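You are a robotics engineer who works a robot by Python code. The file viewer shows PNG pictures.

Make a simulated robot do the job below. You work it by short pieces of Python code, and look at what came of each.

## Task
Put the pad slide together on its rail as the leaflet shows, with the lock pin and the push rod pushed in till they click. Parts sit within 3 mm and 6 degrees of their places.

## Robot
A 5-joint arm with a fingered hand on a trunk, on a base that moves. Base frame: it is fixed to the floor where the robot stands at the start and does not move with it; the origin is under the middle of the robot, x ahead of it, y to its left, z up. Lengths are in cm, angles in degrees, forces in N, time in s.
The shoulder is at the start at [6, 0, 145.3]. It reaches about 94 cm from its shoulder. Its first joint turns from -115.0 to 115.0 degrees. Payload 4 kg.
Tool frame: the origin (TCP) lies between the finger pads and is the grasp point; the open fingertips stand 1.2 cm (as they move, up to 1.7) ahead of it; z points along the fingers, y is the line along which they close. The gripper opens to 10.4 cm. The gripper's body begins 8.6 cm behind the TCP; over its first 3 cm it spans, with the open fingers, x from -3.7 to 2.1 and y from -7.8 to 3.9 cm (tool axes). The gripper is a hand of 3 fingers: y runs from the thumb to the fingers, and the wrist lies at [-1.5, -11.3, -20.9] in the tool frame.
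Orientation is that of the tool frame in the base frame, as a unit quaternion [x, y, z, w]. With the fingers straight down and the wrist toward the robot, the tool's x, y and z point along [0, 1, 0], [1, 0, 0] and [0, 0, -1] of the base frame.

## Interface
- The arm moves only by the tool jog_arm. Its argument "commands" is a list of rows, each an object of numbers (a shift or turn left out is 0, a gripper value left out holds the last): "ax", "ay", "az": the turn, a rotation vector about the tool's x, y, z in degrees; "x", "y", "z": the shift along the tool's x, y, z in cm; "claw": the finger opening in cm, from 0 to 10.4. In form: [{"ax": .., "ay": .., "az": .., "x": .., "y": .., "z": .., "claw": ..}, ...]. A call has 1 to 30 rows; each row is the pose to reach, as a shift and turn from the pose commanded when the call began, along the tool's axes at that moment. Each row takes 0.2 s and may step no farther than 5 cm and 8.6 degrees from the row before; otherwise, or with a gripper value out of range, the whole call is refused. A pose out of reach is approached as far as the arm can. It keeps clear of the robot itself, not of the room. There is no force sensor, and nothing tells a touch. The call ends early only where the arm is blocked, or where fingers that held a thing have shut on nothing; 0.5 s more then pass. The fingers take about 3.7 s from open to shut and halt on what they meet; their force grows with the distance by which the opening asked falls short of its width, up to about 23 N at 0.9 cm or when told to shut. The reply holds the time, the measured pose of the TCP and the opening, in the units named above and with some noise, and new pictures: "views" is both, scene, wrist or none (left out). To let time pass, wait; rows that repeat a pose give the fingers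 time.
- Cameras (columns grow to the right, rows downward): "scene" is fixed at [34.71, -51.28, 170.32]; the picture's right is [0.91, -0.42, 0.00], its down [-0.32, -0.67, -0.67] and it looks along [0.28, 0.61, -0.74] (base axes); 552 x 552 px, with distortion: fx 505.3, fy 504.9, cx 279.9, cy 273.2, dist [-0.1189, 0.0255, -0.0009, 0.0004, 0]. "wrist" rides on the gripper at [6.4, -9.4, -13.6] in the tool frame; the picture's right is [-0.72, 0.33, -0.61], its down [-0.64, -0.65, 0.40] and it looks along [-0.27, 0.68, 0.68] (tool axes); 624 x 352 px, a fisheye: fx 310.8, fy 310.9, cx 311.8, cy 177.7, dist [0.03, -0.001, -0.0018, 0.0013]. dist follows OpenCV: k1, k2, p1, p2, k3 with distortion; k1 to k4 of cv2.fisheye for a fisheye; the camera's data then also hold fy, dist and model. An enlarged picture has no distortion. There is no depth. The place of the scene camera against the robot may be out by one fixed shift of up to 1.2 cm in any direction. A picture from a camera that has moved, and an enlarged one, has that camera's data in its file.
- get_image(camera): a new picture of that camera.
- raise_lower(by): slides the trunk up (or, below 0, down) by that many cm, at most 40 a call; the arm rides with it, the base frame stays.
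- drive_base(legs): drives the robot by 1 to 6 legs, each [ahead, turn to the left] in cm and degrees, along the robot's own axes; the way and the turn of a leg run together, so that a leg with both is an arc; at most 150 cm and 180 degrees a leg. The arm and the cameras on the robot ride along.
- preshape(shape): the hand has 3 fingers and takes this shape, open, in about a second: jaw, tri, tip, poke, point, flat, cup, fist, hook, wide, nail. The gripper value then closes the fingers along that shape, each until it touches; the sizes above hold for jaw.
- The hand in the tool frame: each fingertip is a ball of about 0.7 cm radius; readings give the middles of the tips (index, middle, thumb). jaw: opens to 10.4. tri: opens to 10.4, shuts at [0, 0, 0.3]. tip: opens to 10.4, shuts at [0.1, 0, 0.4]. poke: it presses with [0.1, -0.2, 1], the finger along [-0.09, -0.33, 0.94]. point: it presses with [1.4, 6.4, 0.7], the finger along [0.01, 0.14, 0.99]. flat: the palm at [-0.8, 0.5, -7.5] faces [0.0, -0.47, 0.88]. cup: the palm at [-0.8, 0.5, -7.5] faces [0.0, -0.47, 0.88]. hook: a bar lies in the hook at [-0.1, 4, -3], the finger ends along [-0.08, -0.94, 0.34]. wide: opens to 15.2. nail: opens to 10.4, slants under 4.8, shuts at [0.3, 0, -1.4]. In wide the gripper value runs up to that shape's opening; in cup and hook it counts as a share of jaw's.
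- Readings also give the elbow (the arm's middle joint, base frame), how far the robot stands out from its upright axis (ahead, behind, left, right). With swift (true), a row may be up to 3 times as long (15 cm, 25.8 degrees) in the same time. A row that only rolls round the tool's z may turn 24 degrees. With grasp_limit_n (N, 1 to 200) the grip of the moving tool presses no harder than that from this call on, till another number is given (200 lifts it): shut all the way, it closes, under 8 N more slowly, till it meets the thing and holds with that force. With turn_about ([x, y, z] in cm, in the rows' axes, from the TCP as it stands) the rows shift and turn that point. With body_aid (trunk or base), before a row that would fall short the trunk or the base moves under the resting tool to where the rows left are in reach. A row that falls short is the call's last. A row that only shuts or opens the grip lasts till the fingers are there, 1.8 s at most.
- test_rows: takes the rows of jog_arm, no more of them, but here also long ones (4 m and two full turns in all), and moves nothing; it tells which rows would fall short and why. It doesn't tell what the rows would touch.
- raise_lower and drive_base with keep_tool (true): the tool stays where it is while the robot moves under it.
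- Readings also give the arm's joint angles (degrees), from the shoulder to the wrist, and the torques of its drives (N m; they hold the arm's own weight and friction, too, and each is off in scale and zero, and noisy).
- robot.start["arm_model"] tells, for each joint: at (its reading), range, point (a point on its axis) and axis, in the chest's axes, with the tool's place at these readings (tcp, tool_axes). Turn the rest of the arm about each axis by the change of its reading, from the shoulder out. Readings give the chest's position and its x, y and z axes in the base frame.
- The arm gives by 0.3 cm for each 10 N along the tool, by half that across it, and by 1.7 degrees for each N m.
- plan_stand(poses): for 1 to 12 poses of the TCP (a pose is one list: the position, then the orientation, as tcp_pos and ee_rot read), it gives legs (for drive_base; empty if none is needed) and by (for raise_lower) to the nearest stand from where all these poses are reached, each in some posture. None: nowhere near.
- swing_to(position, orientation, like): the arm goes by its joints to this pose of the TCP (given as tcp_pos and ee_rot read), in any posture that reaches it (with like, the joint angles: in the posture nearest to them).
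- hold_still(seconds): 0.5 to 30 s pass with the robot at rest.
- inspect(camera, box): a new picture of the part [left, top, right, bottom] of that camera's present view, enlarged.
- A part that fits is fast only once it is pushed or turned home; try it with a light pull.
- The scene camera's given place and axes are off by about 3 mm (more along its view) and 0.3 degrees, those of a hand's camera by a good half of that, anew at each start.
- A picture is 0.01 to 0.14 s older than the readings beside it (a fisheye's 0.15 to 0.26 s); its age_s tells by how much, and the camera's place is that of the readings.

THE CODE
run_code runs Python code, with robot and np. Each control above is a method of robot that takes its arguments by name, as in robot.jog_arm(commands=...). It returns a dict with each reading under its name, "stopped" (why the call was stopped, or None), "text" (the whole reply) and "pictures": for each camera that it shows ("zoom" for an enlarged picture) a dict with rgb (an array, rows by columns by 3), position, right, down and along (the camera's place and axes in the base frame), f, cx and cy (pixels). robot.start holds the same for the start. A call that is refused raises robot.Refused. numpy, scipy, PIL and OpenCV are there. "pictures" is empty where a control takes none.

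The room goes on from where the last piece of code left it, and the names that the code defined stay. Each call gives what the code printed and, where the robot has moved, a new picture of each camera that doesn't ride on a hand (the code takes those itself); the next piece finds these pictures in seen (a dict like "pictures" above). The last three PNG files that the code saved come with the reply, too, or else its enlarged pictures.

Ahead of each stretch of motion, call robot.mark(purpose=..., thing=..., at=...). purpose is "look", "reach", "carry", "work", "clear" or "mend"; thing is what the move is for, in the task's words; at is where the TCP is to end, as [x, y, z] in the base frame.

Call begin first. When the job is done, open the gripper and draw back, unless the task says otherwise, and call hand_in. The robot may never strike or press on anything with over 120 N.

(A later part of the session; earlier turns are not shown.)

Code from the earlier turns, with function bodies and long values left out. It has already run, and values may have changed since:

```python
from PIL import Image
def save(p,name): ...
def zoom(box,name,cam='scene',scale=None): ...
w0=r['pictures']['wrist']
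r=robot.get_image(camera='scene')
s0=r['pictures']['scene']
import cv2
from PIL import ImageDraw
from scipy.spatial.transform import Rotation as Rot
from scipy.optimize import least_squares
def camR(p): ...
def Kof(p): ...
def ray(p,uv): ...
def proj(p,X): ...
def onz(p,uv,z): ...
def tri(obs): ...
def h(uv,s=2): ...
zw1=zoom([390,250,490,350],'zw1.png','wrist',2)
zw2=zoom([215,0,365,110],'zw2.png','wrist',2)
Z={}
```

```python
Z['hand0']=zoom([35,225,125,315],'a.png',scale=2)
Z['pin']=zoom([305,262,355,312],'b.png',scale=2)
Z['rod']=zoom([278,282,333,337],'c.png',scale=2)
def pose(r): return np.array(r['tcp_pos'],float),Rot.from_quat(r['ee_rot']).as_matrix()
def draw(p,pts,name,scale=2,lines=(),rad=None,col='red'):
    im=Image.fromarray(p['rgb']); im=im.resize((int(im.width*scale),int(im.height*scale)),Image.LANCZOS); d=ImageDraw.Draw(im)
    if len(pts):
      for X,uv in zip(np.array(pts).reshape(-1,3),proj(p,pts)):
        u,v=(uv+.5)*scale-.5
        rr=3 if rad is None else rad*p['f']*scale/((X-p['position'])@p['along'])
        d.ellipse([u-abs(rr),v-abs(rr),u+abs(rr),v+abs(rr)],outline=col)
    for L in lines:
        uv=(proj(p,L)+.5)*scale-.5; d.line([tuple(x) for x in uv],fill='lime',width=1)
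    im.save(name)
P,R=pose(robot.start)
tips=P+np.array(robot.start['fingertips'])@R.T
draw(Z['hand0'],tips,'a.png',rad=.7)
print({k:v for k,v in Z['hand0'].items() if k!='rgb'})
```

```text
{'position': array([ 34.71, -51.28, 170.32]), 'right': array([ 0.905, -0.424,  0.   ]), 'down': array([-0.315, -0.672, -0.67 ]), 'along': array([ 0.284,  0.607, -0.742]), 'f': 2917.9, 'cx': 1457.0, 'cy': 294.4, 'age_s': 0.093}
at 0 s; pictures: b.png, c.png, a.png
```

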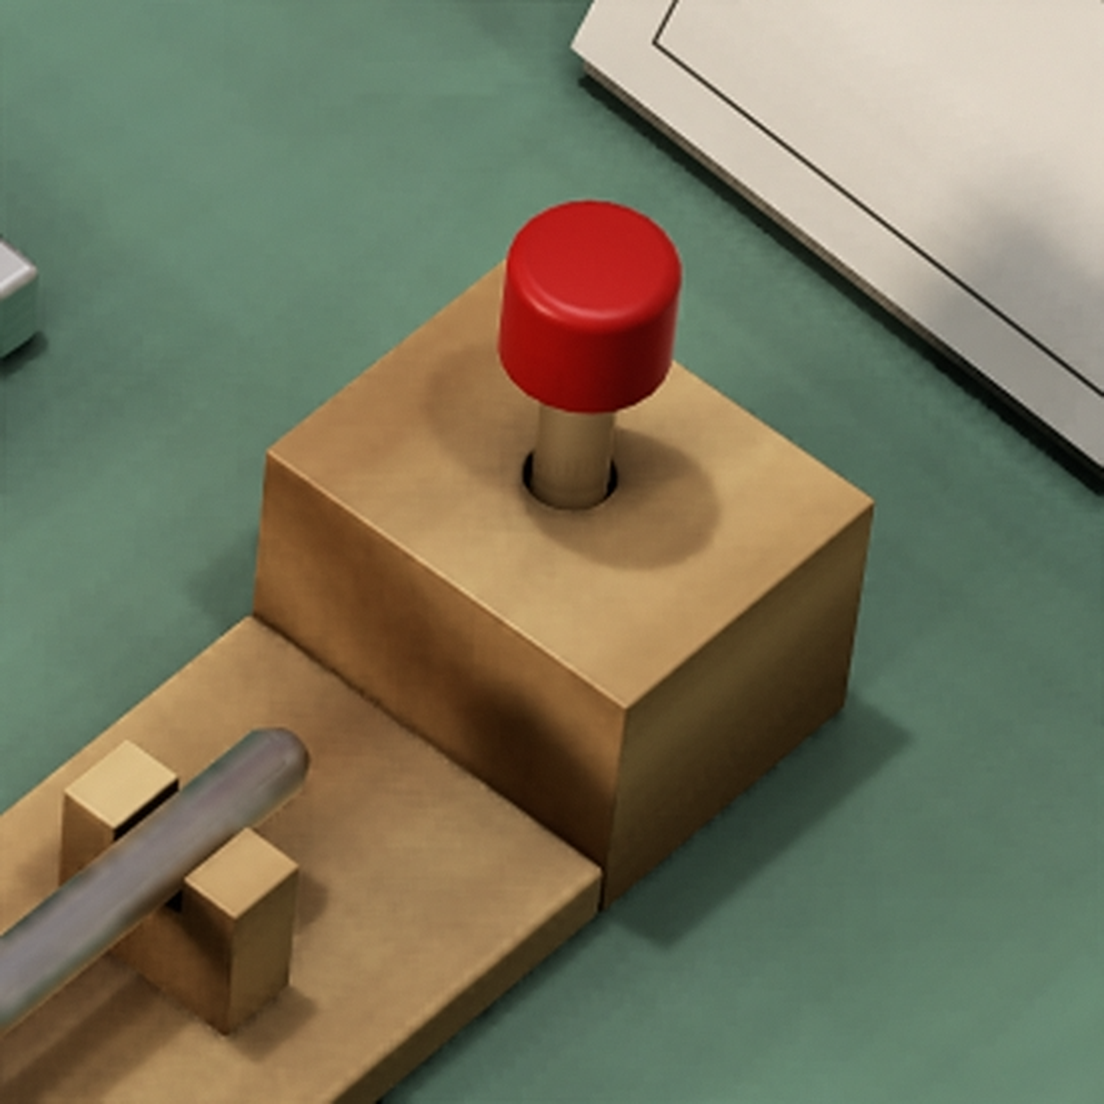

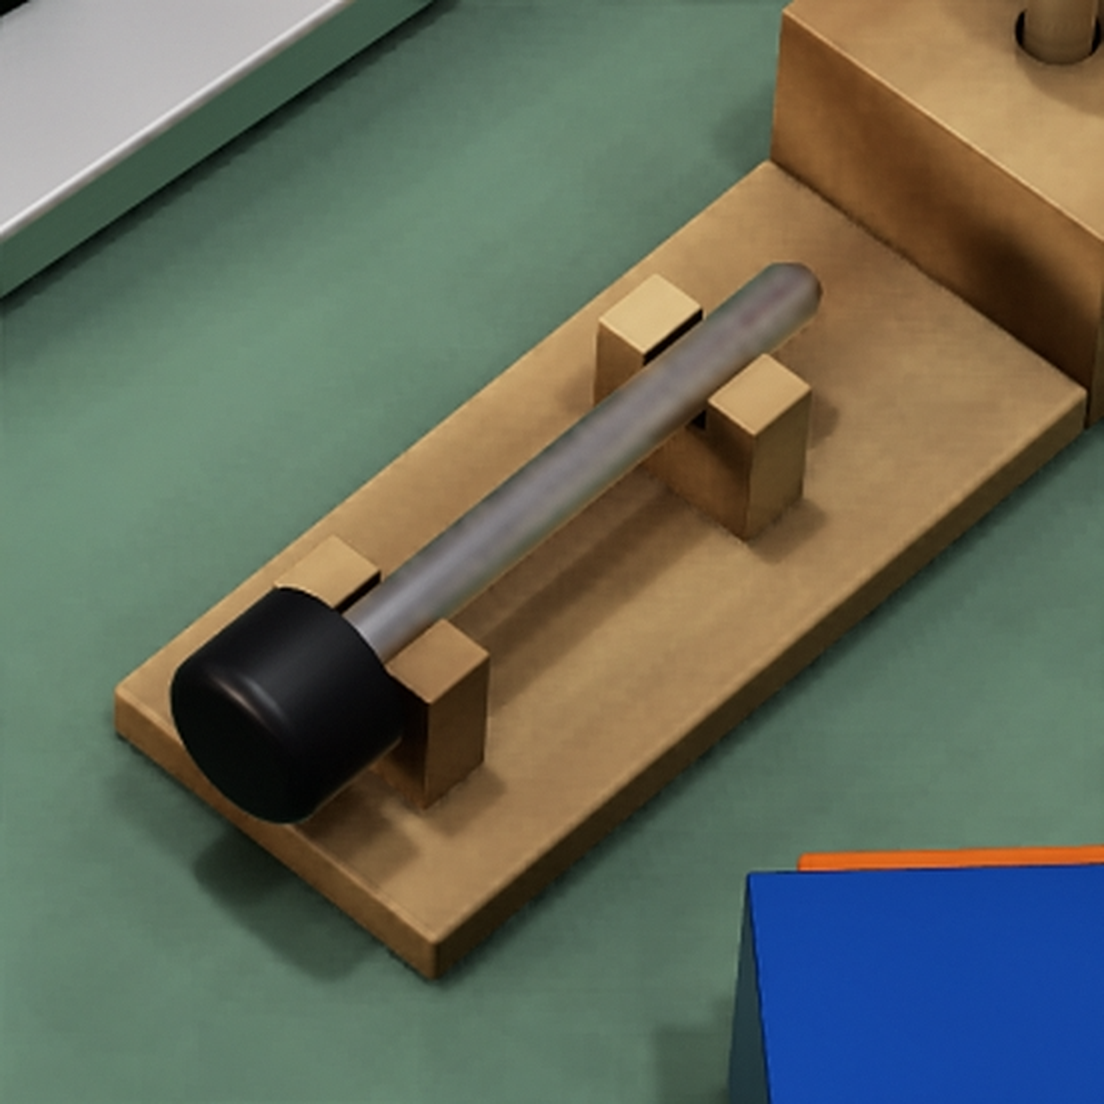

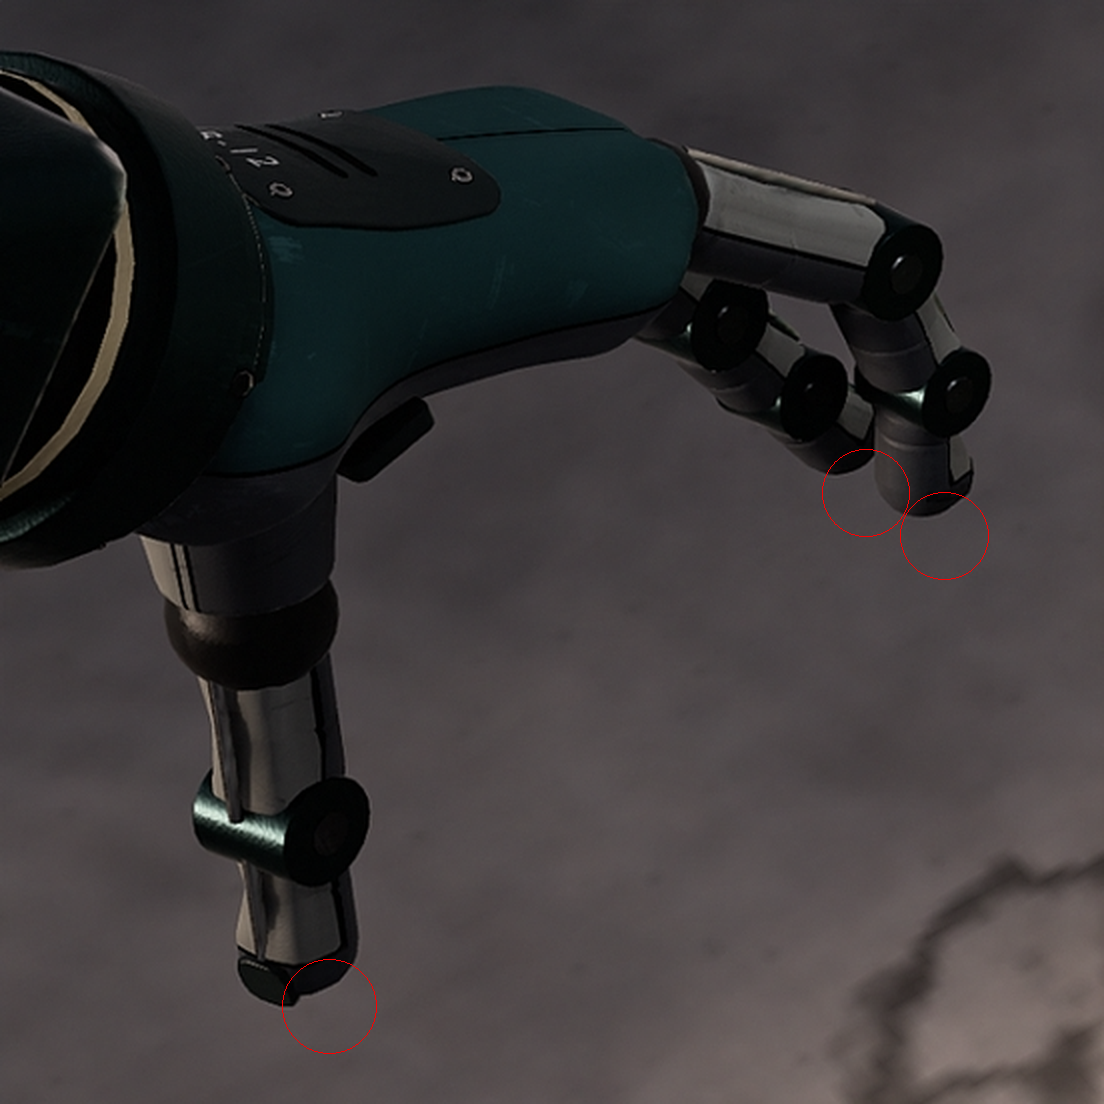

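```python
Z['yel']=zoom([185,160,235,210],'a.png',scale=2)
Z['yelw']=zoom([150,143,250,243],'b.png',scale=2)
Z['top']=zoom([422,290,492,360],'c.png',scale=2)
```

```text
at 0 s; pictures: a.png, b.png, c.png
```

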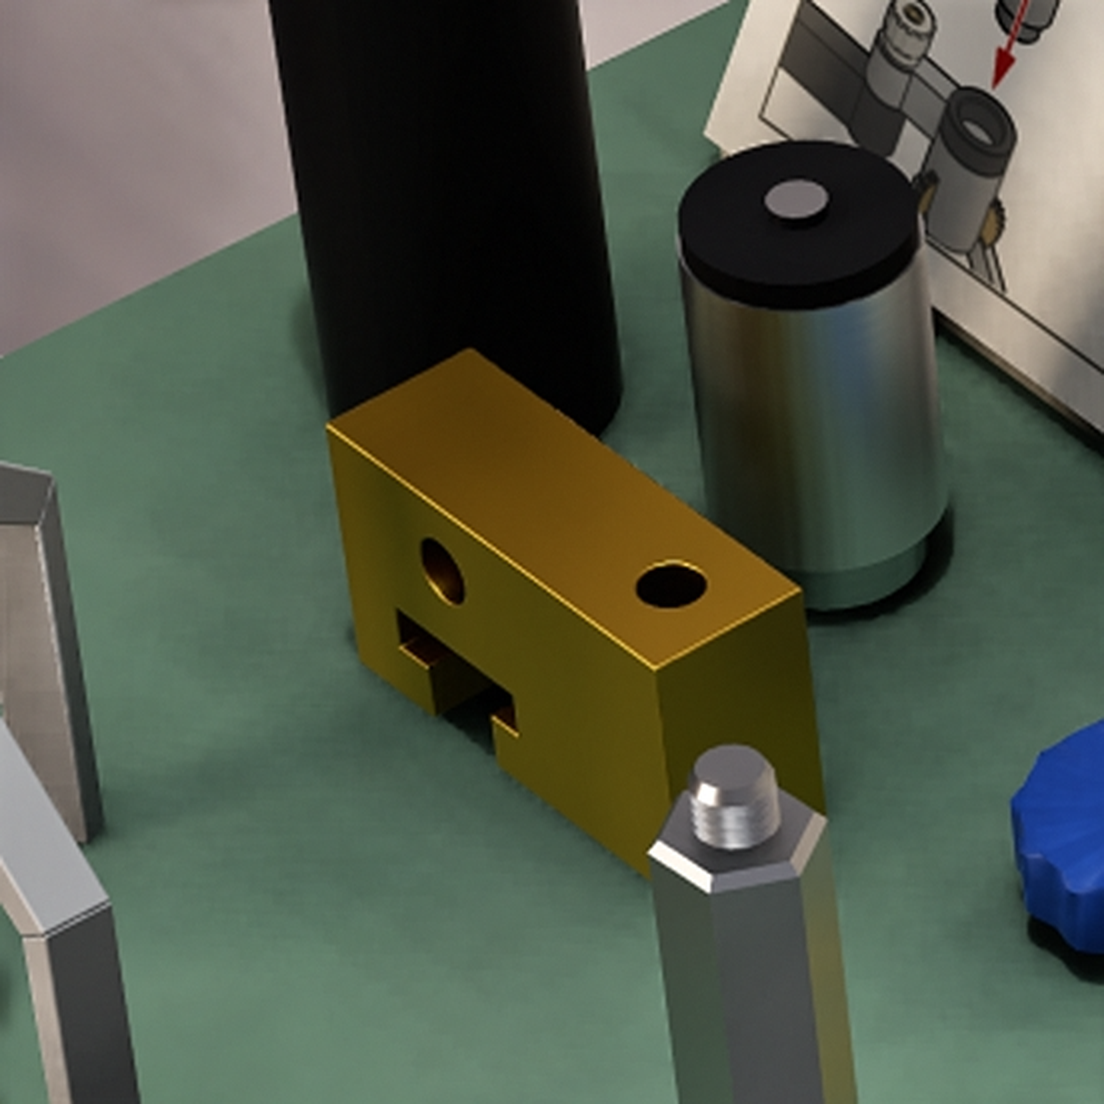

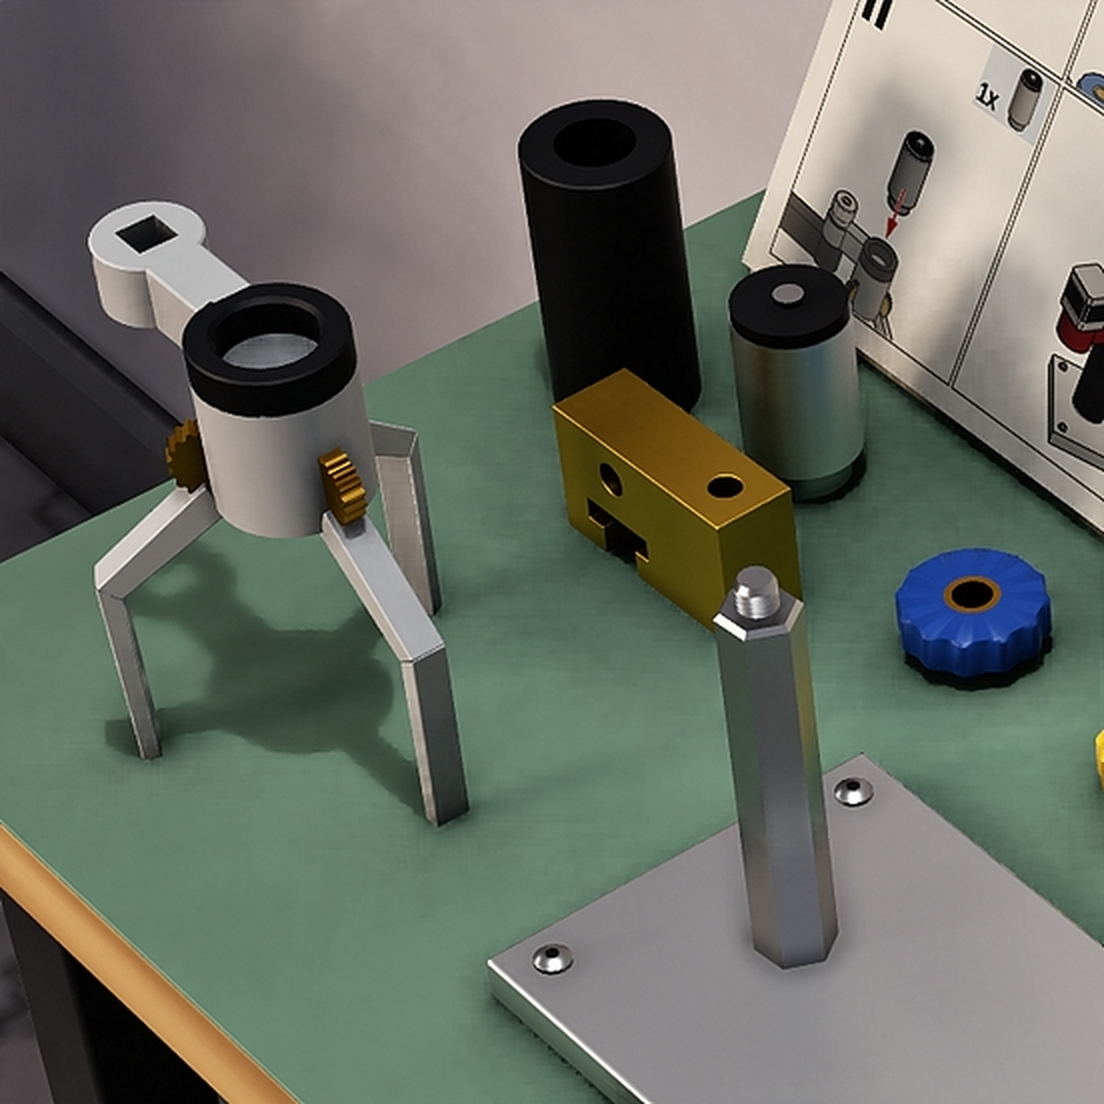

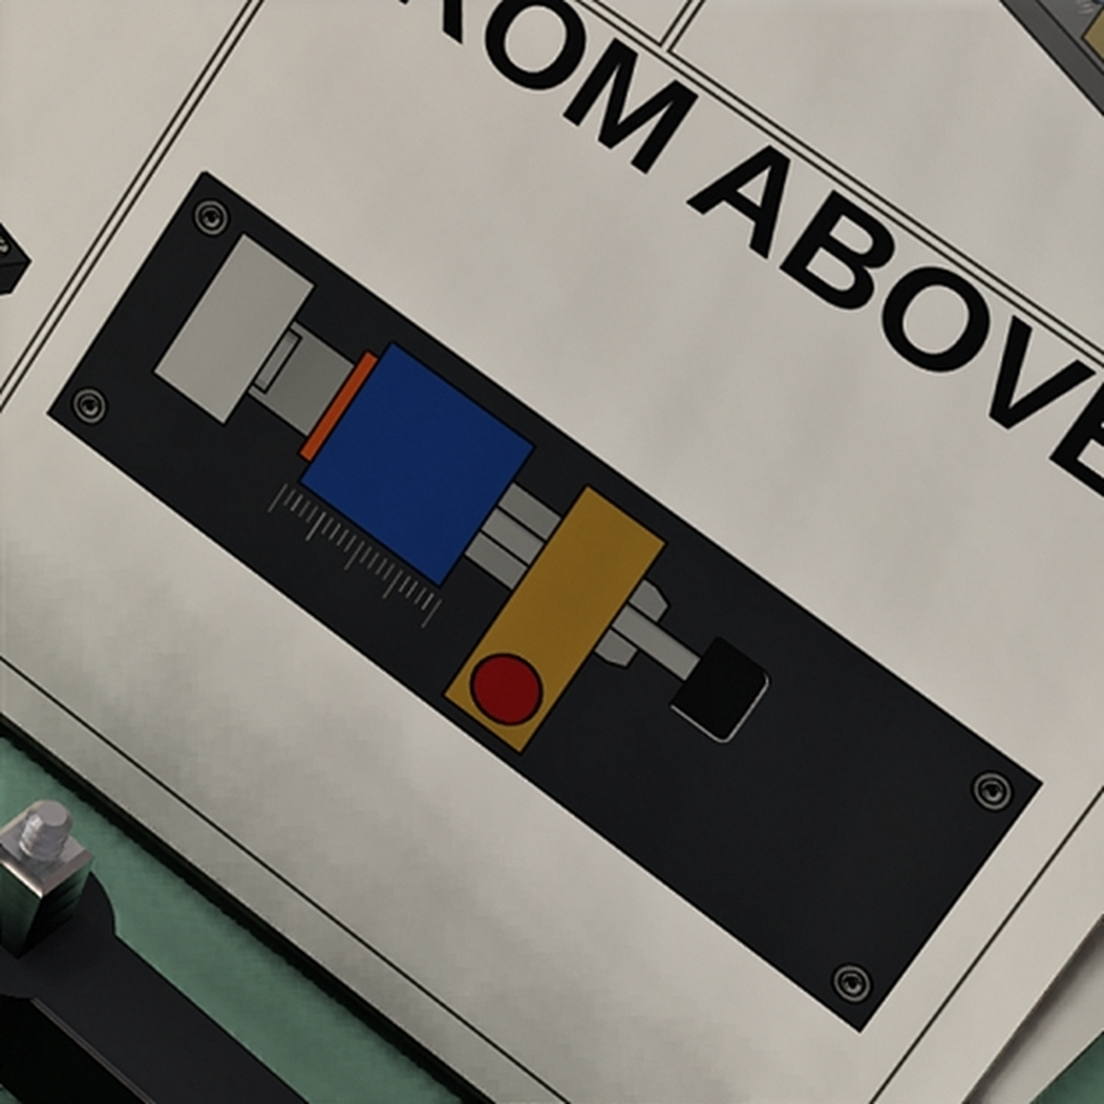

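```python
Z['zw1']=zw1;Z['zw2']=zw2
kind={k:('w' if k.startswith('zw') else 's') for k in Z}
OBS={
'scr1':[('railA',(175,421)),('zw1',(481,532))],
'scr3':[('railB',(985,668)),('zw1',(1079,1108))],
'pl1':[('railA',(97,434)),('zw1',(441,537))],
'pl2':[('railA',(438,149)),('zw1',(514,295))],
'pl1b':[('railA',(89,471)),('zw1',(396,540))],
'post1':[('railA',(333,262)),('zw1',(678,482))],
'post1b':[('railA',(300,401)),('zw1',(515,506))],
'sc0o':[('railA',(465,631)),('zw1',(612,697))],
'sc0i':[('railA',(502,596)),('zw1',(617,667))],
'sc4o':[('railA',(714,846)),('zw1',(731,865))],
'sc4i':[('railA',(752,808)),('zw1',(736,832))],
'hole':[('railA',(851,965)),('railB',(162.5,405)),('zw1',(793,955))],
'b1':[('blue',(322,630)),('zw1',(323,367))],
'b2':[('blue',(820,616)),('zw1',(441,361))],
'b1b':[('blue',(298,865)),('zw1',(168,393))],
'y1':[('yel',(655,668)),('zw2',(709,586))],
'y2':[('yel',(801,589)),('zw2',(753,576))],
'y3':[('yel',(471,348)),('zw2',(612,380))],
'yh':[('yel',(671,584)),('zw2',(707,545))],
'mot':[('yel',(797,199)),('zw2',(771,395))],
'blk':[('yelw',(595,141)),('zw2',(665,158))],
'bluenut':[('yelw',(972,593)),('zw2',(833,733))],
'os1':[('yelw',(552,953)),('zw2',(585,944))],
'os2':[('yelw',(853,786)),('zw2',(779,879))],
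'op1':[('yelw',(489,962)),('zw2',(526,923))],
'op2':[('yelw',(861,754)),('zw2',(774,847))],
'hex':[('yel',(731,767)),('zw2',(1035,742))],
'claw':[('yelw',(267,328)),('zw2',(580,205))],
'foot':[('yelw',(439,826)),('zw2',(434,744))],
}
def corr(p,k,c):
    q=dict(p); Rc=camR(p)
    if k=='s':
        q['position']=np.array(p['position'])+c[0:3]; Rn=Rot.from_rotvec(np.radians(c[3:6])).as_matrix()@Rc
    else:
        q['position']=np.array(p['position'])+Rc@c[6:9]; Rn=Rc@Rot.from_rotvec(np.radians(c[9:12])).as_matrix()
    q['right'],q['down'],q['along']=Rn.T; return q
KNOWN=[('hand0',(920,472),tips[np.argmax(proj(Z['hand0'],tips)[:,0])],.12),('hand0',(840,430),tips[np.argsort(proj(Z['hand0'],tips)[:,0])[1]],.12),('hand0',(310,948),tips[2],.15)]
LEVEL=[['pl1','pl2','post1b','sc0o','sc0i','sc4o','sc4i','hole'],['pl1b','b1b','foot']]
def BA():
    names=list(OBS); X0=np.array([tri([(Z[k],h(uv)) for k,uv in OBS[n]])[0] for n in names])
    def f(x):
        c=x[:12]; X=dict(zip(names,x[12:].reshape(-1,3))); C={k:corr(Z[k],kind[k],c) for k in Z}; r=[]
        for n in names:
            for k,uv in OBS[n]:
                p=C[k]; d=(X[n]-p['position'])@p['along']; r+=list((proj(p,X[n])[0]-h(uv))*d/p['f']/.03)
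        for k,uv,Y,s in KNOWN:
            p=C[k]; d=(Y-p['position'])@p['along']; r+=list((proj(p,Y)[0]-h(uv))*d/p['f']/s)
        for L in LEVEL:
            z=np.array([X[n][2] for n in L]); r+=list((z-z.mean())/.03)
        r+=list(c/np.array([.7]*3+[.25]*3+[.17]*3+[.2]*3)); return np.array(r)
    s=least_squares(f,np.r_[np.zeros(12),X0.ravel()],loss='soft_l1')
    cov=np.linalg.inv(s.jac.T@s.jac); print('cost',s.cost,len(s.fun),'c',s.x[:12],'sd',np.sqrt(np.diag(cov))[:15])
    return s.x[:12],dict(zip(names,s.x[12:].reshape(-1,3)))
cal,PT=BA()
for n in PT: print(n,PT[n])
```

```text
cost 13.245437985150318 147 c [-0.142 -0.301 -1.287  0.052 -0.041 -0.092 -0.033  0.014 -0.075 -0.119 -0.013 -0.185] sd [0.317 0.503 0.628 0.152 0.179 0.185 0.159 0.123 0.156 0.152 0.156 0.138 0.432 0.262 0.354]
scr1 [73.206 -7.486 79.553]
scr3 [ 85.689 -28.138  79.573]
pl1 [72.107 -7.029 79.29 ]
pl2 [79.736 -4.786 79.286]
pl1b [72.144 -6.99  78.137]
post1 [75.264 -7.854 83.258]
post1b [75.259 -7.886 79.334]
sc0o [ 75.363 -12.4    79.324]
sc0i [ 76.188 -12.13   79.313]
sc4o [ 76.714 -17.015  79.323]
sc4i [ 77.571 -16.737  79.322]
hole [ 77.416 -19.469  79.318]
b1 [66.852 -1.11  81.937]
b2 [71.032 -2.893 81.917]
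b1b [66.838 -1.105 78.126]
y1 [65.004 55.164 81.974]
y2 [67.256 55.938 81.945]
y3 [65.126 62.408 81.989]
yh [65.785 56.712 81.975]
mot [69.337 61.113 83.91 ]
blk [66.211 66.471 86.144]
bluenut [70.779 52.689 79.725]
os1 [56.665 44.653 79.477]
os2 [65.39  47.227 79.486]
op1 [55.291 45.414 79.145]
op2 [66.077 48.492 79.305]
hex [62.225 42.814 90.362]
claw [55.051 56.758 90.204]
foot [55.995 51.755 78.142]
at 0 s; pictures: none, as the robot has not moved
```

```python
def C(k): return corr(Z[k],kind[k],cal)
zt=78.13; zp=79.32
pl=[onz(C('railA'),h((97,434)),zp),onz(C('railA'),h((438,149)),zp),onz(C('railB'),h((1058,679)),zp),onz(C('railB'),h((734,1030)),zp)]
print(np.array(pl))
u=((pl[0]-pl[3])+(pl[1]-pl[2])); L=np.linalg.norm(u)/2; u/=np.linalg.norm(u); n_=np.array([u[1],-u[0],0]); 
print('L',L,'W',(pl[1]-pl[0])@n_,(pl[2]-pl[3])@n_,(pl[1]-pl[0])@u,(pl[2]-pl[3])@u,'az',np.degrees(np.arctan2(u[1],u[0])))
O=pl[0].copy()
def loc(X): X=np.array(X)-O; return np.array([X@n_,X@u,X[...,2]]).T
def onplane(p,uv,P0,N):
    o,d=ray(p,uv); return o+d*((P0-o)@N)/(d@N)
W=((pl[1]-pl[0])@n_+(pl[2]-pl[3])@n_)/2
H=cv2.getPerspectiveTransform(np.float32([(48,412),(205,172),(1042,783),(860,1031)]),np.float32([(0,0),(W,0),(W,-L),(0,-L)]))
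def lf(*a): return cv2.perspectiveTransform(np.float32([a]),H)[0]
print('post',lf((154,373),(244,233),(314,285),(223,424)))
print('anvil',lf((264,392),(302,337)))
print('pad',lf((300,454),(368,351)))
print('blue',lf((300,481),(392,342),(535,446),(441,586)))
print('yel',lf((443,694),(587,485),(665,543),(521,753)))
print('pin',lf((507,689)))
print('rail',lf((465,553),(513,482),(596,651),(645,579),(626,667),(667,605)))
print('rod',lf((482,527),(498,504),(684,679),(700,656)),'head',lf((670,706),(720,636),(772,677),(725,744)))
print('scale',lf((270,512),(286,486),(423,627),(440,601)))
print('real: scale',loc([PT[k] for k in ['sc0o','sc0i','sc4o','sc4i','hole']]))
print('post',loc([onz(C('railA'),h(x),83.26) for x in [(333,262),(528,97),(640,187),(444,353)]]))
# blue
bt=np.array([onz(C('blue'),h(x),81.93) for x in [(284,243),(770,230),(820,616),(322,630)]]); print(bt)
bu=(bt[0]-bt[3]+bt[1]-bt[2])/2; bn=(bt[1]-bt[0]+bt[2]-bt[3])/2; print(np.linalg.norm(bu),np.linalg.norm(bn),np.degrees(np.arctan2(bu[1],bu[0])),np.degrees(np.arctan2(bn[1],bn[0])),bt.mean(0))
bu/=np.linalg.norm(bu);bn/=np.linalg.norm(bn)
for x in [(298,865),(785,852),(420,774),(687,768),(417,811),(472,809),(470,861),(614,857),(620,806),(683,804),(515,692),(612,690),(563,664),(563,720)]:
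    X=onplane(C('blue'),h(x),bt[3],np.cross(bn,[0,0,1]))-(bt[2]+bt[3])/2; print(x,round(X@bn,2),round(X[2]+3.8,2))
yt=np.array([onz(C('yel'),h(x),81.96) for x in [(328,427),(471,348),(801,589),(655,668)]]); print(yt)
yl=(yt[0]-yt[3]+yt[1]-yt[2])/2; yn=(yt[1]-yt[0]+yt[2]-yt[3])/2; print(np.linalg.norm(yl),np.linalg.norm(yn),np.degrees(np.arctan2(yl[1],yl[0])),np.degrees(np.arctan2(yn[1],yn[0])),yt.mean(0))
yl/=np.linalg.norm(yl)
for x in [(360,659),(397,607),(512,695),(401,648),(517,736),(429,668),(493,717),(435,716),(443,570)]:
    X=onplane(C('yel'),h(x),yt[0],np.cross(yl,[0,0,1]))-yt[0]; print(x,round(X@yl,2),round(X[2]+3.8,2))
for zz in (80.6,80.7):print('rail',loc([onz(C('railB'),h(x),zz) for x in [(361,337),(459,241),(395,361),(475,281)]]+[onz(C('railA'),h(x),zz) for x in [(470,402),(581,320)]]))
```

```text
[[ 72.103  -7.053  79.32 ]
 [ 79.738  -4.804  79.32 ]
 [ 86.696 -28.652  79.32 ]
 [ 79.102 -30.867  79.32 ]]
L 24.831868747174585 W 7.9594552888755485 7.909821109952977 0.012880620330450926 -0.008376070188901828 az 106.32254902765514
post [[ 2.656 -1.747]
 [ 7.22  -1.698]
 [ 7.205 -3.911]
 [ 2.675 -3.943]]
anvil [[ 4.054 -4.359]
 [ 5.876 -4.387]]
pad [[ 3.285 -5.985]
 [ 6.631 -5.961]]
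blue [[  2.694  -6.364]
 [  7.209  -6.332]
 [  7.226 -10.678]
 [  2.714 -10.72 ]]
yel [[  0.413 -12.258]
 [  7.207 -12.248]
 [  7.189 -14.57 ]
 [  0.42  -14.624]]
pin [[  1.567 -13.465]]
rail [[  3.815 -10.748]
 [  6.108 -10.733]
 [  3.811 -14.696]
 [  6.115 -14.67 ]
 [  3.947 -15.5  ]
 [  5.908 -15.451]]
rod [[  4.647 -10.731]
 [  5.397 -10.735]
 [  4.609 -16.785]
 [  5.345 -16.78 ]] head [[  3.816 -16.883]
 [  6.079 -16.893]
 [  6.024 -18.438]
 [  3.881 -18.451]]
scale [[  1.519  -6.173]
 [  2.354  -6.142]
 [  1.534 -10.926]
 [  2.374 -10.908]]
real: scale [[  1.626  -6.048   0.004]
 [  2.494  -6.02   -0.007]
 [  1.626 -10.857   0.003]
 [  2.526 -10.831   0.002]
 [  1.61  -13.408  -0.002]]
post [[ 2.74  -1.707  3.94 ]
 [ 7.242 -1.682  3.94 ]
 [ 7.248 -3.894  3.94 ]
 [ 2.769 -3.879  3.94 ]]
[[68.575  2.879 81.93 ]
 [72.759  1.077 81.93 ]
 [71.029 -2.898 81.93 ]
 [66.856 -1.104 81.93 ]]
4.337195212115212 4.548678285261661 66.56768139402614 -23.286247003981604 [69.805 -0.012 81.93 ]
(298, 865) -2.28 -0.06
(785, 852) 2.28 -0.07
(420, 774) -1.23 1.41
(687, 768) 1.25 1.38
(417, 811) -1.22 0.79
(472, 809) -0.71 0.8
(470, 861) -0.67 -0.07
(614, 857) 0.68 -0.07
(620, 806) 0.67 0.78
(683, 804) 1.26 0.79
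(515, 692) -0.44 2.71
(612, 690) 0.45 2.7
(563, 664) -0.03 3.14
(563, 720) 0.04 2.23
[[62.899 61.651 81.96 ]
 [65.136 62.447 81.96 ]
 [67.247 55.905 81.96 ]
 [65.012 55.194 81.96 ]]
6.833706168785518 2.359854952153455 107.9983842609206 18.63312969792325 [65.074 58.799 81.96 ]
(360, 659) 0.05 -0.01
(397, 607) -1.03 1.47
(512, 695) -3.47 1.44
(401, 648) -0.99 0.77
(517, 736) -3.45 0.76
(429, 668) -1.59 0.79
(493, 717) -2.95 0.78
(435, 716) -1.57 -0.01
(443, 570) -2.25 2.77
rail [[  4.003 -14.923   1.28 ]
 [  6.4   -14.909   1.28 ]
 [  4.064 -15.503   1.28 ]
 [  6.034 -15.48    1.28 ]
 [  3.989  -3.845   1.28 ]
 [  6.395  -4.006   1.28 ]]
rail [[  3.944 -14.942   1.38 ]
 [  6.338 -14.928   1.38 ]
 [  4.005 -15.522   1.38 ]
 [  5.973 -15.499   1.38 ]
 [  3.93   -3.877   1.38 ]
 [  6.333  -4.038   1.38 ]]
at 0 s; pictures: none, as the robot has not moved
```

```python
def vert(p,uvb,uvt,z0):
    B=onz(p,h(uvb),z0); o,d=ray(p,h(uvt)); t=((B-o)[:2]@d[:2])/(d[:2]@d[:2]); return B,(o+d*t)
print('block',vert(C('pin'),(604,912),(626,709),zt),vert(C('pin'),(843,708),(874,502),zt))
zb=vert(C('pin'),(604,912),(626,709),zt)[1][2]
pinxy=onz(C('pin'),h((570,476)),zb); print('pin hole',pinxy)
print('pin top',vert(C('pin'),(570,476),(594,258),zb),'head bottom',vert(C('pin'),(570,476),(586,343),zb))
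d=(pinxy-C('pin')['position'])@C('pin')['along']; s=d/C('pin')['f']/2; print('head d',176*s*.985,'shaft',77*s,'hole',95*s)
print('base',vert(C('rod'),(434,981),(437,940),zt))
print([onz(C('rod'),h(x),zt+.6) for x in [(437,940),(116,690),(768,160),(1086,390)]])
print('fork',vert(C('rod'),(748,541),(754,435),zt+.6),vert(C('rod'),(425,809),(431,701),zt+.6))
zf=vert(C('rod'),(748,541),(754,435),zt+.6)[1][2]
F=np.array([onz(C('rod'),h(x),zf) for x in [(599,319),(655,274),(702,308),(644,353),(708,400),(765,354),(811,388),(754,435),(333,535),(380,570),(443,619),(489,655),(431,701),(386,666)]]);print(F)
S0=corr(s0,'s',cal)
E=np.array([onz(S0,h(x),zt) for x in [(267,403),(520,640),(760,857),(1018,1100)]]); print('edge',E,loc(E))
print('leaflet bottoms',[ (onz(S0,h(x),zt+.3)) for x in [(663,527),(945,751),(633,475)]], loc([onz(S0,h(x),zt+.3) for x in [(663,527),(945,751),(633,475),(1040,655)]]))
print('leaflet tops',tri([(S0,h((776,306))),(corr(w0,'w',cal),h((997,226)))]),tri([(S0,h((732,261))),(corr(w0,'w',cal),h((956,156)))]))
print('apple',onz(S0,h((1041,780)),zt+3.5),'link',onz(S0,h((847,690)),zt+4.3),onz(S0,h((912,760)),zt+2))
print('leg',onz(S0,h((376,715)),0))
Wc=corr(w0,'w',cal)
print('rear leg',onz(Wc,h((436,280)),0))
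zoom([0,400,220,552],'a.png',scale=1.6);zoom([0,0,150,300],'b.png',scale=1.6)
```

```text
block (array([76.572,  9.186, 78.13 ]), array([76.547,  9.203, 81.445])) (array([80.232, 10.533, 78.13 ]), array([80.24 , 10.528, 81.484]))
pin hole [77.568 12.218 81.445]
pin top (array([77.568, 12.218, 81.445]), array([77.56 , 12.224, 84.84 ])) head bottom (array([77.568, 12.218, 81.445]), array([77.574, 12.214, 83.537]))
head d 1.810440100994697 shaft 0.8041294864824162 hole 0.9921078079977863
base (array([66.241,  5.452, 78.13 ]), array([66.25 ,  5.447, 78.897]))
[array([66.309,  5.553, 78.73 ]), array([64.599, 10.152, 78.73 ]), array([74.86 , 13.916, 78.73 ]), array([76.541,  9.302, 78.73 ])]
fork (array([71.997,  9.01 , 78.73 ]), array([71.969,  9.027, 80.646])) (array([66.99 ,  7.202, 78.73 ]), array([66.998,  7.197, 80.706]))
[[71.169 11.258 80.646]
 [72.048 11.574 80.646]
 [72.298 10.904 80.646]
 [71.4   10.602 80.646]
 [71.737  9.692 80.646]
 [72.629 10.008 80.646]
 [72.866  9.352 80.646]
 [71.969  9.027 80.646]
 [67.071  9.761 80.646]
 [67.324  9.099 80.646]
 [67.648  8.192 80.646]
 [67.881  7.531 80.646]
 [67.02   7.237 80.646]
 [66.788  7.877 80.646]]
edge [[ 43.798  65.276  78.13 ]
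 [ 59.53   12.01   78.13 ]
 [ 69.845 -21.764  78.13 ]
 [ 77.712 -50.751  78.13 ]] [[ -6.836  77.369  -1.19 ]
 [ -6.708  21.828  -1.19 ]
 [ -6.301 -13.483  -1.19 ]
 [ -6.898 -43.513  -1.19 ]]
leaflet bottoms [array([82.366, 20.196, 78.43 ]), array([ 93.528, -20.45 ,  78.43 ]), array([83.36 , 29.945, 78.43 ])] [[ 17.508  23.266  -0.89 ]
 [ 16.797 -18.878  -0.89 ]
 [ 21.202  32.343  -0.89 ]
 [ 35.495 -19.159  -0.89 ]]
leaflet tops (array([ 96.491,  23.645, 104.678]), [0.04, 0.04]) (array([ 97.099,  33.798, 104.513]), [0.05, 0.05])
apple [ 98.108 -28.6    81.63 ] link [ 86.297 -11.424  82.43 ] [ 88.665 -20.347  80.13 ]
leg [47.754 61.75   0.   ]
rear leg [89.761 74.418  0.   ]
at 0 s; pictures: a.png, b.png
```

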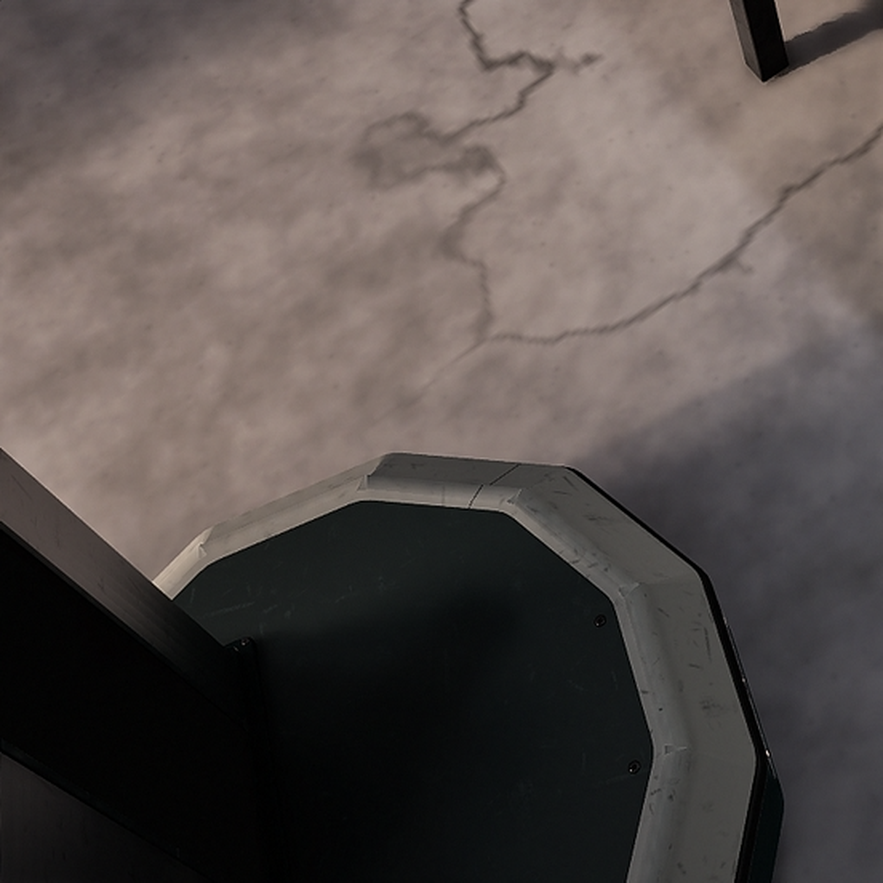

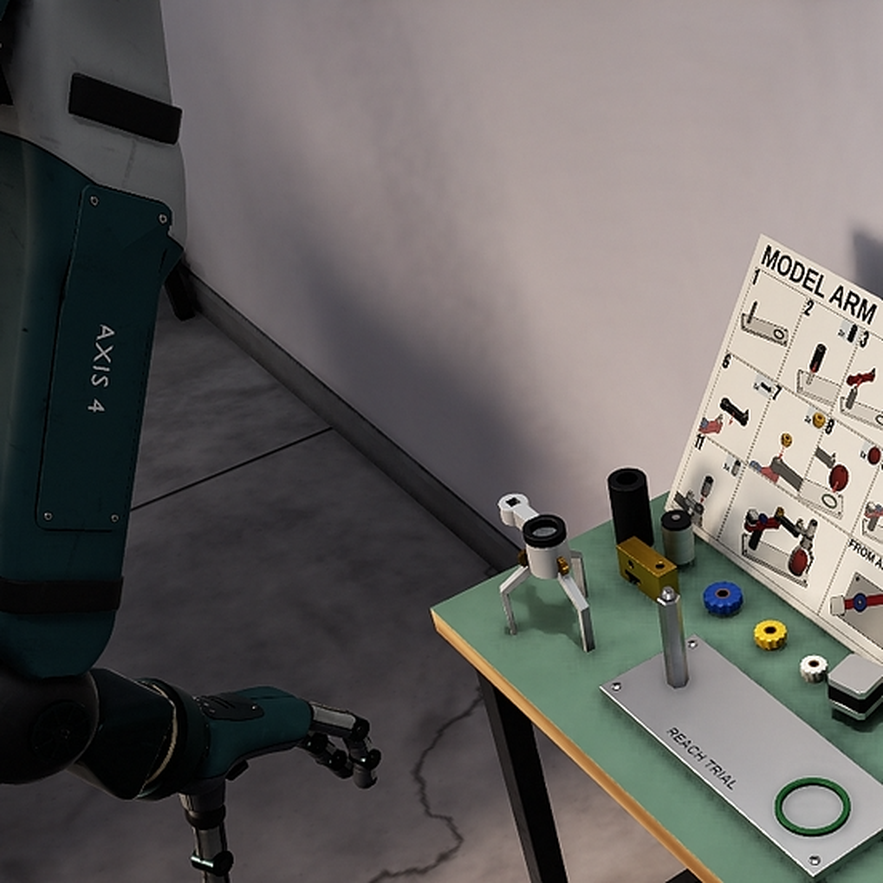

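```python
AT=np.array([0,np.sin(np.radians(37)),np.cos(np.radians(37))]); WT=np.array([-1.515,-11.345,-20.92])
BT=np.array([[1,0,0],np.cross(AT,[1,0,0]),AT]).T
def Rz(a): return Rot.from_euler('z',a,degrees=True).as_matrix()
def Rv(v): return Rot.from_rotvec(np.radians(np.array(v,float))).as_matrix()
def rv(R): return np.degrees(Rot.from_matrix(R).as_rotvec())
def shoulder(r): return np.array(r['chest position'])+6*np.array(r['chest axes'][0])
def mk(S,p,th,rho):
    t=np.radians(th); a=np.array([np.sin(t),0,-np.cos(t)]); R0=np.array([[0,1,0],np.cross(a,[0,1,0]),a]).T@BT.T
    R1=Rv(a*rho)@R0; d=(R1@-WT)[1]; v=np.array(p)-S
    al=np.degrees(np.arctan2(v[1],v[0])-np.arcsin(d/np.hypot(v[0],v[1])))
    return Rz(al)@R1
def par(S,p,R):
    w=p+R@WT-S; al=np.degrees(np.arctan2(w[1],w[0])); R1=Rz(-al)@R; a=R1@AT
    th=np.degrees(np.arctan2(a[0],-a[2])); off=np.degrees(np.arcsin(a[1]))
    t=np.radians(th); a0=np.array([np.sin(t),0,-np.cos(t)]); x=R1[:,0]
    rho=np.degrees(np.arctan2(x@np.cross(a0,[0,1,0]),x[1]))
    return th,rho,al,off,np.linalg.norm(w)
AM=robot.start['arm_model']
def fk(r,allp=False):
    q=np.array(r['joint angles'])-AM['at']; R=np.eye(3); t=np.zeros(3)
    for i in (0,1,3,5,6):
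        ax=np.array(AM['axis'][i]); Ri=Rv(ax/np.linalg.norm(ax)*q[i]); pt=np.array(AM['point'][i]); t=t+R@(pt-Ri@pt); R=R@Ri
    Cx=np.array(r['chest axes']).T
    return np.array(r['chest position'])+Cx@(R@np.array(AM['tcp'])+t), Cx@R@np.array(AM['tool_axes']).T
st=robot.start; S=shoulder(st); P,R=pose(st); print(par(S,P,R)); print(fk(st),par(S,*fk(st)))
for az in (0.5,1,2,4,8):
    print(az,robot.test_rows(commands=[{'y':4,'az':az}])['text'])
print(robot.test_rows(commands=[{'y':4,'az':8}]).keys())
# rail top height from both cameras
for zz in (80.7,80.8,80.9,81.0):
    print(zz,loc([onz(C('zw1'),h(x),zz) for x in [(663,576),(880,891),(922,845)]])[:,0],loc([onz(C('railB'),h(x),zz) for x in [(361,337),(459,241)]])[:,0])
```

```text
(np.float64(36.995477576048046), np.float64(0.2887805373689032), np.float64(34.73148805365085), np.float64(0.10326955704555595), np.float64(27.640828991288263))
(array([ 27.62 ,  17.015, 101.974]), array([[-0.567,  0.823, -0.002],
       [ 0.823,  0.567,  0.004],
       [ 0.004,  0.   , -1.   ]])) (np.float64(37.005583195460254), np.float64(0.34490248211646035), np.float64(34.82197669839728), np.float64(0.04345739640024802), np.float64(27.62946796665504))
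0.5 every row is in reach
fingertips at the last pose, as now bent (base frame): [[35.4, 23.0, 101.6], [36.4, 21.6, 101.5], [26.1, 15.9, 101.7]]
1 every row is in reach
fingertips at the last pose, as now bent (base frame): [[35.4, 22.9, 101.6], [36.5, 21.6, 101.5], [26.0, 16.0, 101.7]]
2 every row is in reach
fingertips at the last pose, as now bent (base frame): [[35.5, 22.9, 101.6], [36.5, 21.5, 101.5], [26.0, 16.1, 101.7]]
4 would fall short: row 1 (row 1: the arm can't take that pose from this posture; short by 2.0 cm and 3.0 degrees; no clear posture reaches the last pose from here; it does with the tool turned by [-15.0, 26.0, 0.0] degrees about the base axes; with body_aid the robot looks for a place from which the rows are in reach)
fingertips at the last pose, as now bent (base frame): [[35.6, 22.7, 101.6], [36.6, 21.3, 101.5], [25.9, 16.2, 101.7]]
8 would fall short: row 1 (row 1: joint 3 at its end (1 is at the shoulder); short by 3.0 cm and 7.0 degrees; no clear posture reaches the last pose from here; it does with the base -10.0 cm ahead and 0.0 to the left; it does with the tool turned by [-13.0, 27.0, 0.0] degrees about the base axes; with body_aid the robot looks for a place from which the rows are in reach)
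fingertips at the last pose, as now bent (base frame): [[35.9, 22.4, 101.6], [36.7, 20.9, 101.5], [25.7, 16.6, 101.7]]
dict_keys(['stopped', 'text', 'would fall short', 'fingertips at the last pose, as now bent (base frame)', 'pictures'])
80.7 [4.065 3.873 6.395] [3.944 6.338]
80.8 [3.918 3.727 6.242] [3.884 6.276]
80.9 [3.772 3.581 6.089] [3.825 6.214]
81.0 [3.625 3.435 5.936] [3.766 6.151]
at 0 s; pictures: scene
```

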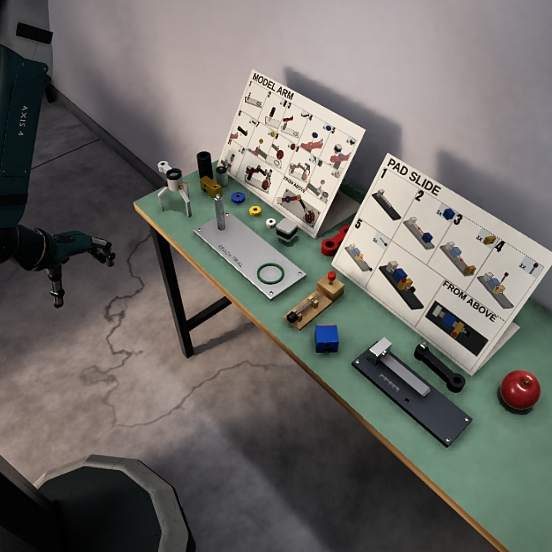

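```python
K3=np.array([0,0,1.])
AZ=np.degrees(np.arctan2(n_[1],n_[0]))
def wld(n,uu,z): return np.array([*(O+n*n_+uu*u)[:2],z])
from scipy.optimize import brentq
def Ryphi(yaz,phi,gam=0):
    # tool y at azimuth yaz (world), sunk by gam, turned by phi about y
    R0=Rz(yaz)@Rv([0,gam,0])@np.array([[0,1,0],[1,0,0],[0,0,-1.]]).T
    return R0@Rv([0,phi,0])
def solve_phi(S,p,yaz,gam=0):
    ph=brentq(lambda f:par(S,p,Ryphi(yaz,f,gam))[3],-80,80); return ph,Ryphi(yaz,ph,gam)
def caps(S,p,R,op=4.5):
    w=p+R@WT; d=w-S; D=np.linalg.norm(d); l1,l2=34.14,35.66
    x=(D*D+l1*l1-l2*l2)/(2*D); hh=np.sqrt(max(l1*l1-x*x,0)); e1=d/D; e2=K3-e1*e1[2]; e2/=np.linalg.norm(e2); E=S+x*e1+hh*e2
    T=lambda *v:p+R@np.array(v,float); o=op/2+.75
    return [(S,E,6),(E,w,4),(w,w+R@AT*9,3.6),(T(-.8,-5,-12.5),T(-.3,1.5,-8),2.8),(T(0,-4.5,-9),T(0,-o,.3),1.0),(T(.6,2,-7.5),T(.6,o+1.5,-3.5),1),(T(-1.5,2,-7.5),T(-1.3,o+1.5,-3.5),1),(T(.6,o+1.5,-3.5),T(.6,o,.4),.8),(T(-1.3,o+1.5,-3.5),T(-1.1,o,.4),.8),(T(6.4,-9.4,-13.6),T(6.9,-10.7,-15),2.)]
def sketch(p,cs,im=None,scale=1):
    a=np.array(p['rgb']).copy(); ov=a.copy()
    for A,B,r in cs:
        for t in np.linspace(0,1,25):
            X=A+(B-A)*t; d=(X-p['position'])@p['along']
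            if d<5: continue
            q=dict(p); q.pop('model',None); uv=proj(q,X)[0]
            cv2.circle(ov,(int(uv[0]),int(uv[1])),int(r*p['f']/d),(255,0,255),-1)
    return cv2.addWeighted(a,.6,ov,.4,0)
Z['mid']=zoom([270,250,500,480],'a.png'); kind['mid']='s'
ims=[]
for al in (22,0,-15,-25):
    p=wld(5.05,-18,81.9); S=wld(5.05-60*np.cos(np.radians(al)),-18-60*np.sin(np.radians(al)),133)
    ph,R=solve_phi(S,p,AZ); print(al,ph,par(S,p,R)); ims.append(sketch(C('mid'),caps(S,p,R)))
Image.fromarray(np.vstack([np.hstack(ims[:2]),np.hstack(ims[2:])])).save('a.png')
Image.fromarray(sketch(S0,caps(shoulder(st),*pose(st),10.4))).save('b.png')
```

```text
22 15.290384357432407 (np.float64(39.61330857782017), np.float64(24.431043666270966), np.float64(35.61037700191718), np.float64(9.553963885921799e-16), np.float64(56.412695355519865))
0 -1.0152847681634405 (np.float64(37.01193540938991), np.float64(-1.6867270875753946), np.float64(14.975539365589615), np.float64(-1.5040660306245125e-15), np.float64(57.25407238651345))
-15 -11.859962257165915 (np.float64(38.59389812565981), np.float64(-19.236432244777394), np.float64(1.0670324945347356), np.float64(-1.2816570199372315e-15), np.float64(57.03646922948609))
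-25 -20.072805873261075 (np.float64(41.39886254125488), np.float64(-31.265279152228302), np.float64(-8.164830991589943), np.float64(2.7105013666658363e-15), np.float64(56.50445243631625))
at 0 s; pictures: a.png, b.png
```

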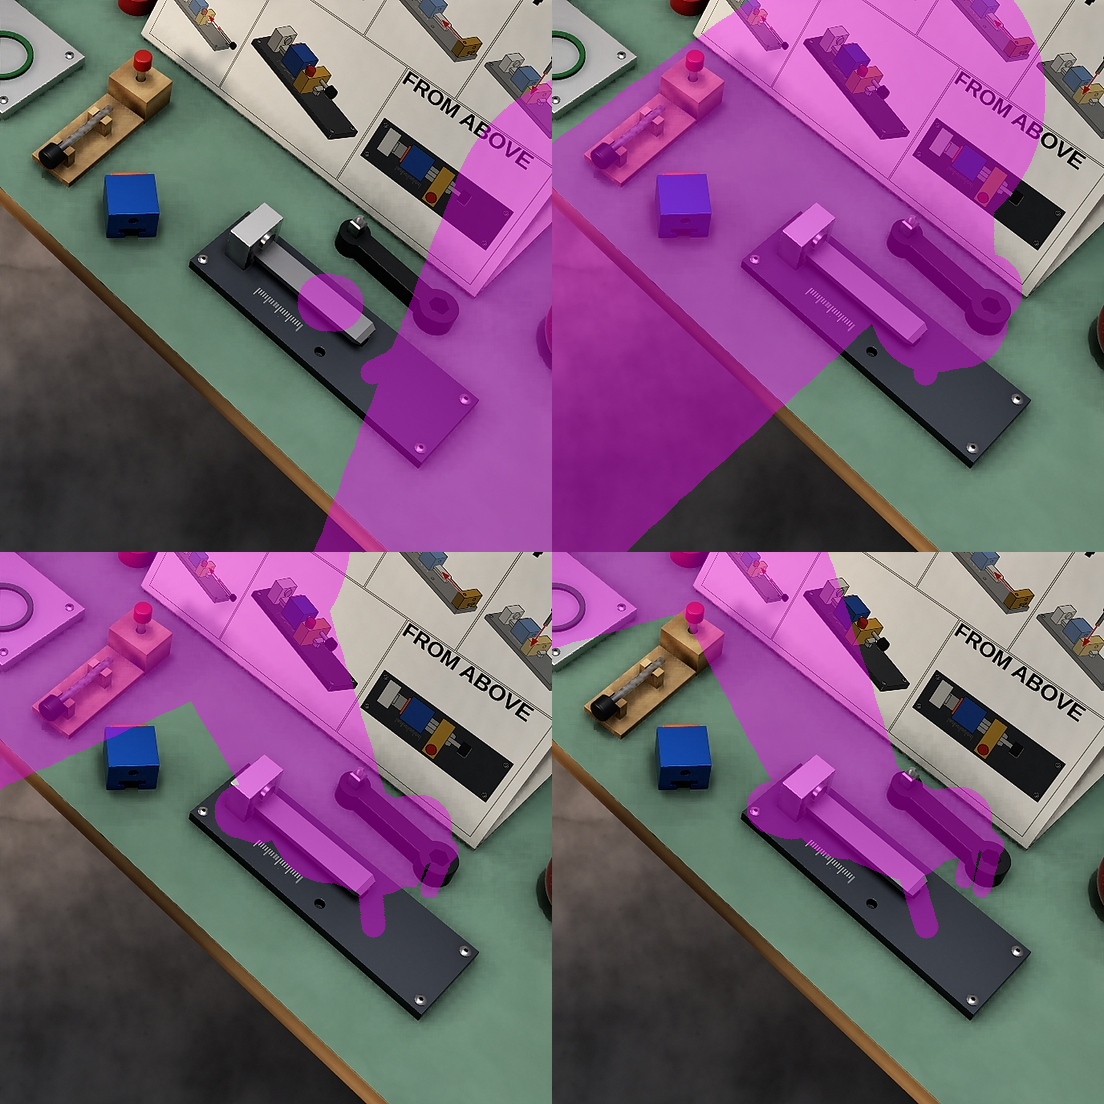

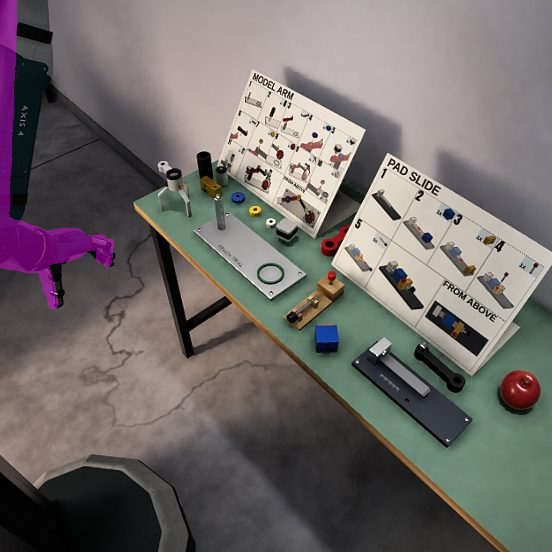

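```python
ims=[]
for al,r_,zs in ((-5,55,133),(-8,55,133),(-8,55,145),(-10,48,133)):
    p=wld(5.05,-18.5,81.9); S=wld(5.05-r_*np.cos(np.radians(al)),-17-r_*np.sin(np.radians(al)),zs)
    ph,R=solve_phi(S,p,AZ); print(al,ph,np.round(par(S,p,R),1)); ims.append(sketch(C('mid'),caps(S,p,R)))
Image.fromarray(np.vstack([np.hstack(ims[:2]),np.hstack(ims[2:])])).save('a.png')
Z['leg']=zoom([150,280,250,380],'b.png',scale=2); kind['leg']='s'
```

```text
-5 -5.6978679968120085 [37.4 -9.4  8.8 -0.  53.2]
-8 -7.8372319245614275 [ 37.7 -12.9   6.1   0.   53.2]
-8 -7.8372319245614275 [ 37.7 -12.9   6.1   0.   60.8]
-10 -9.506646063659351 [ 38.  -15.5   4.   -0.   47.6]
at 0 s; pictures: a.png, b.png
```

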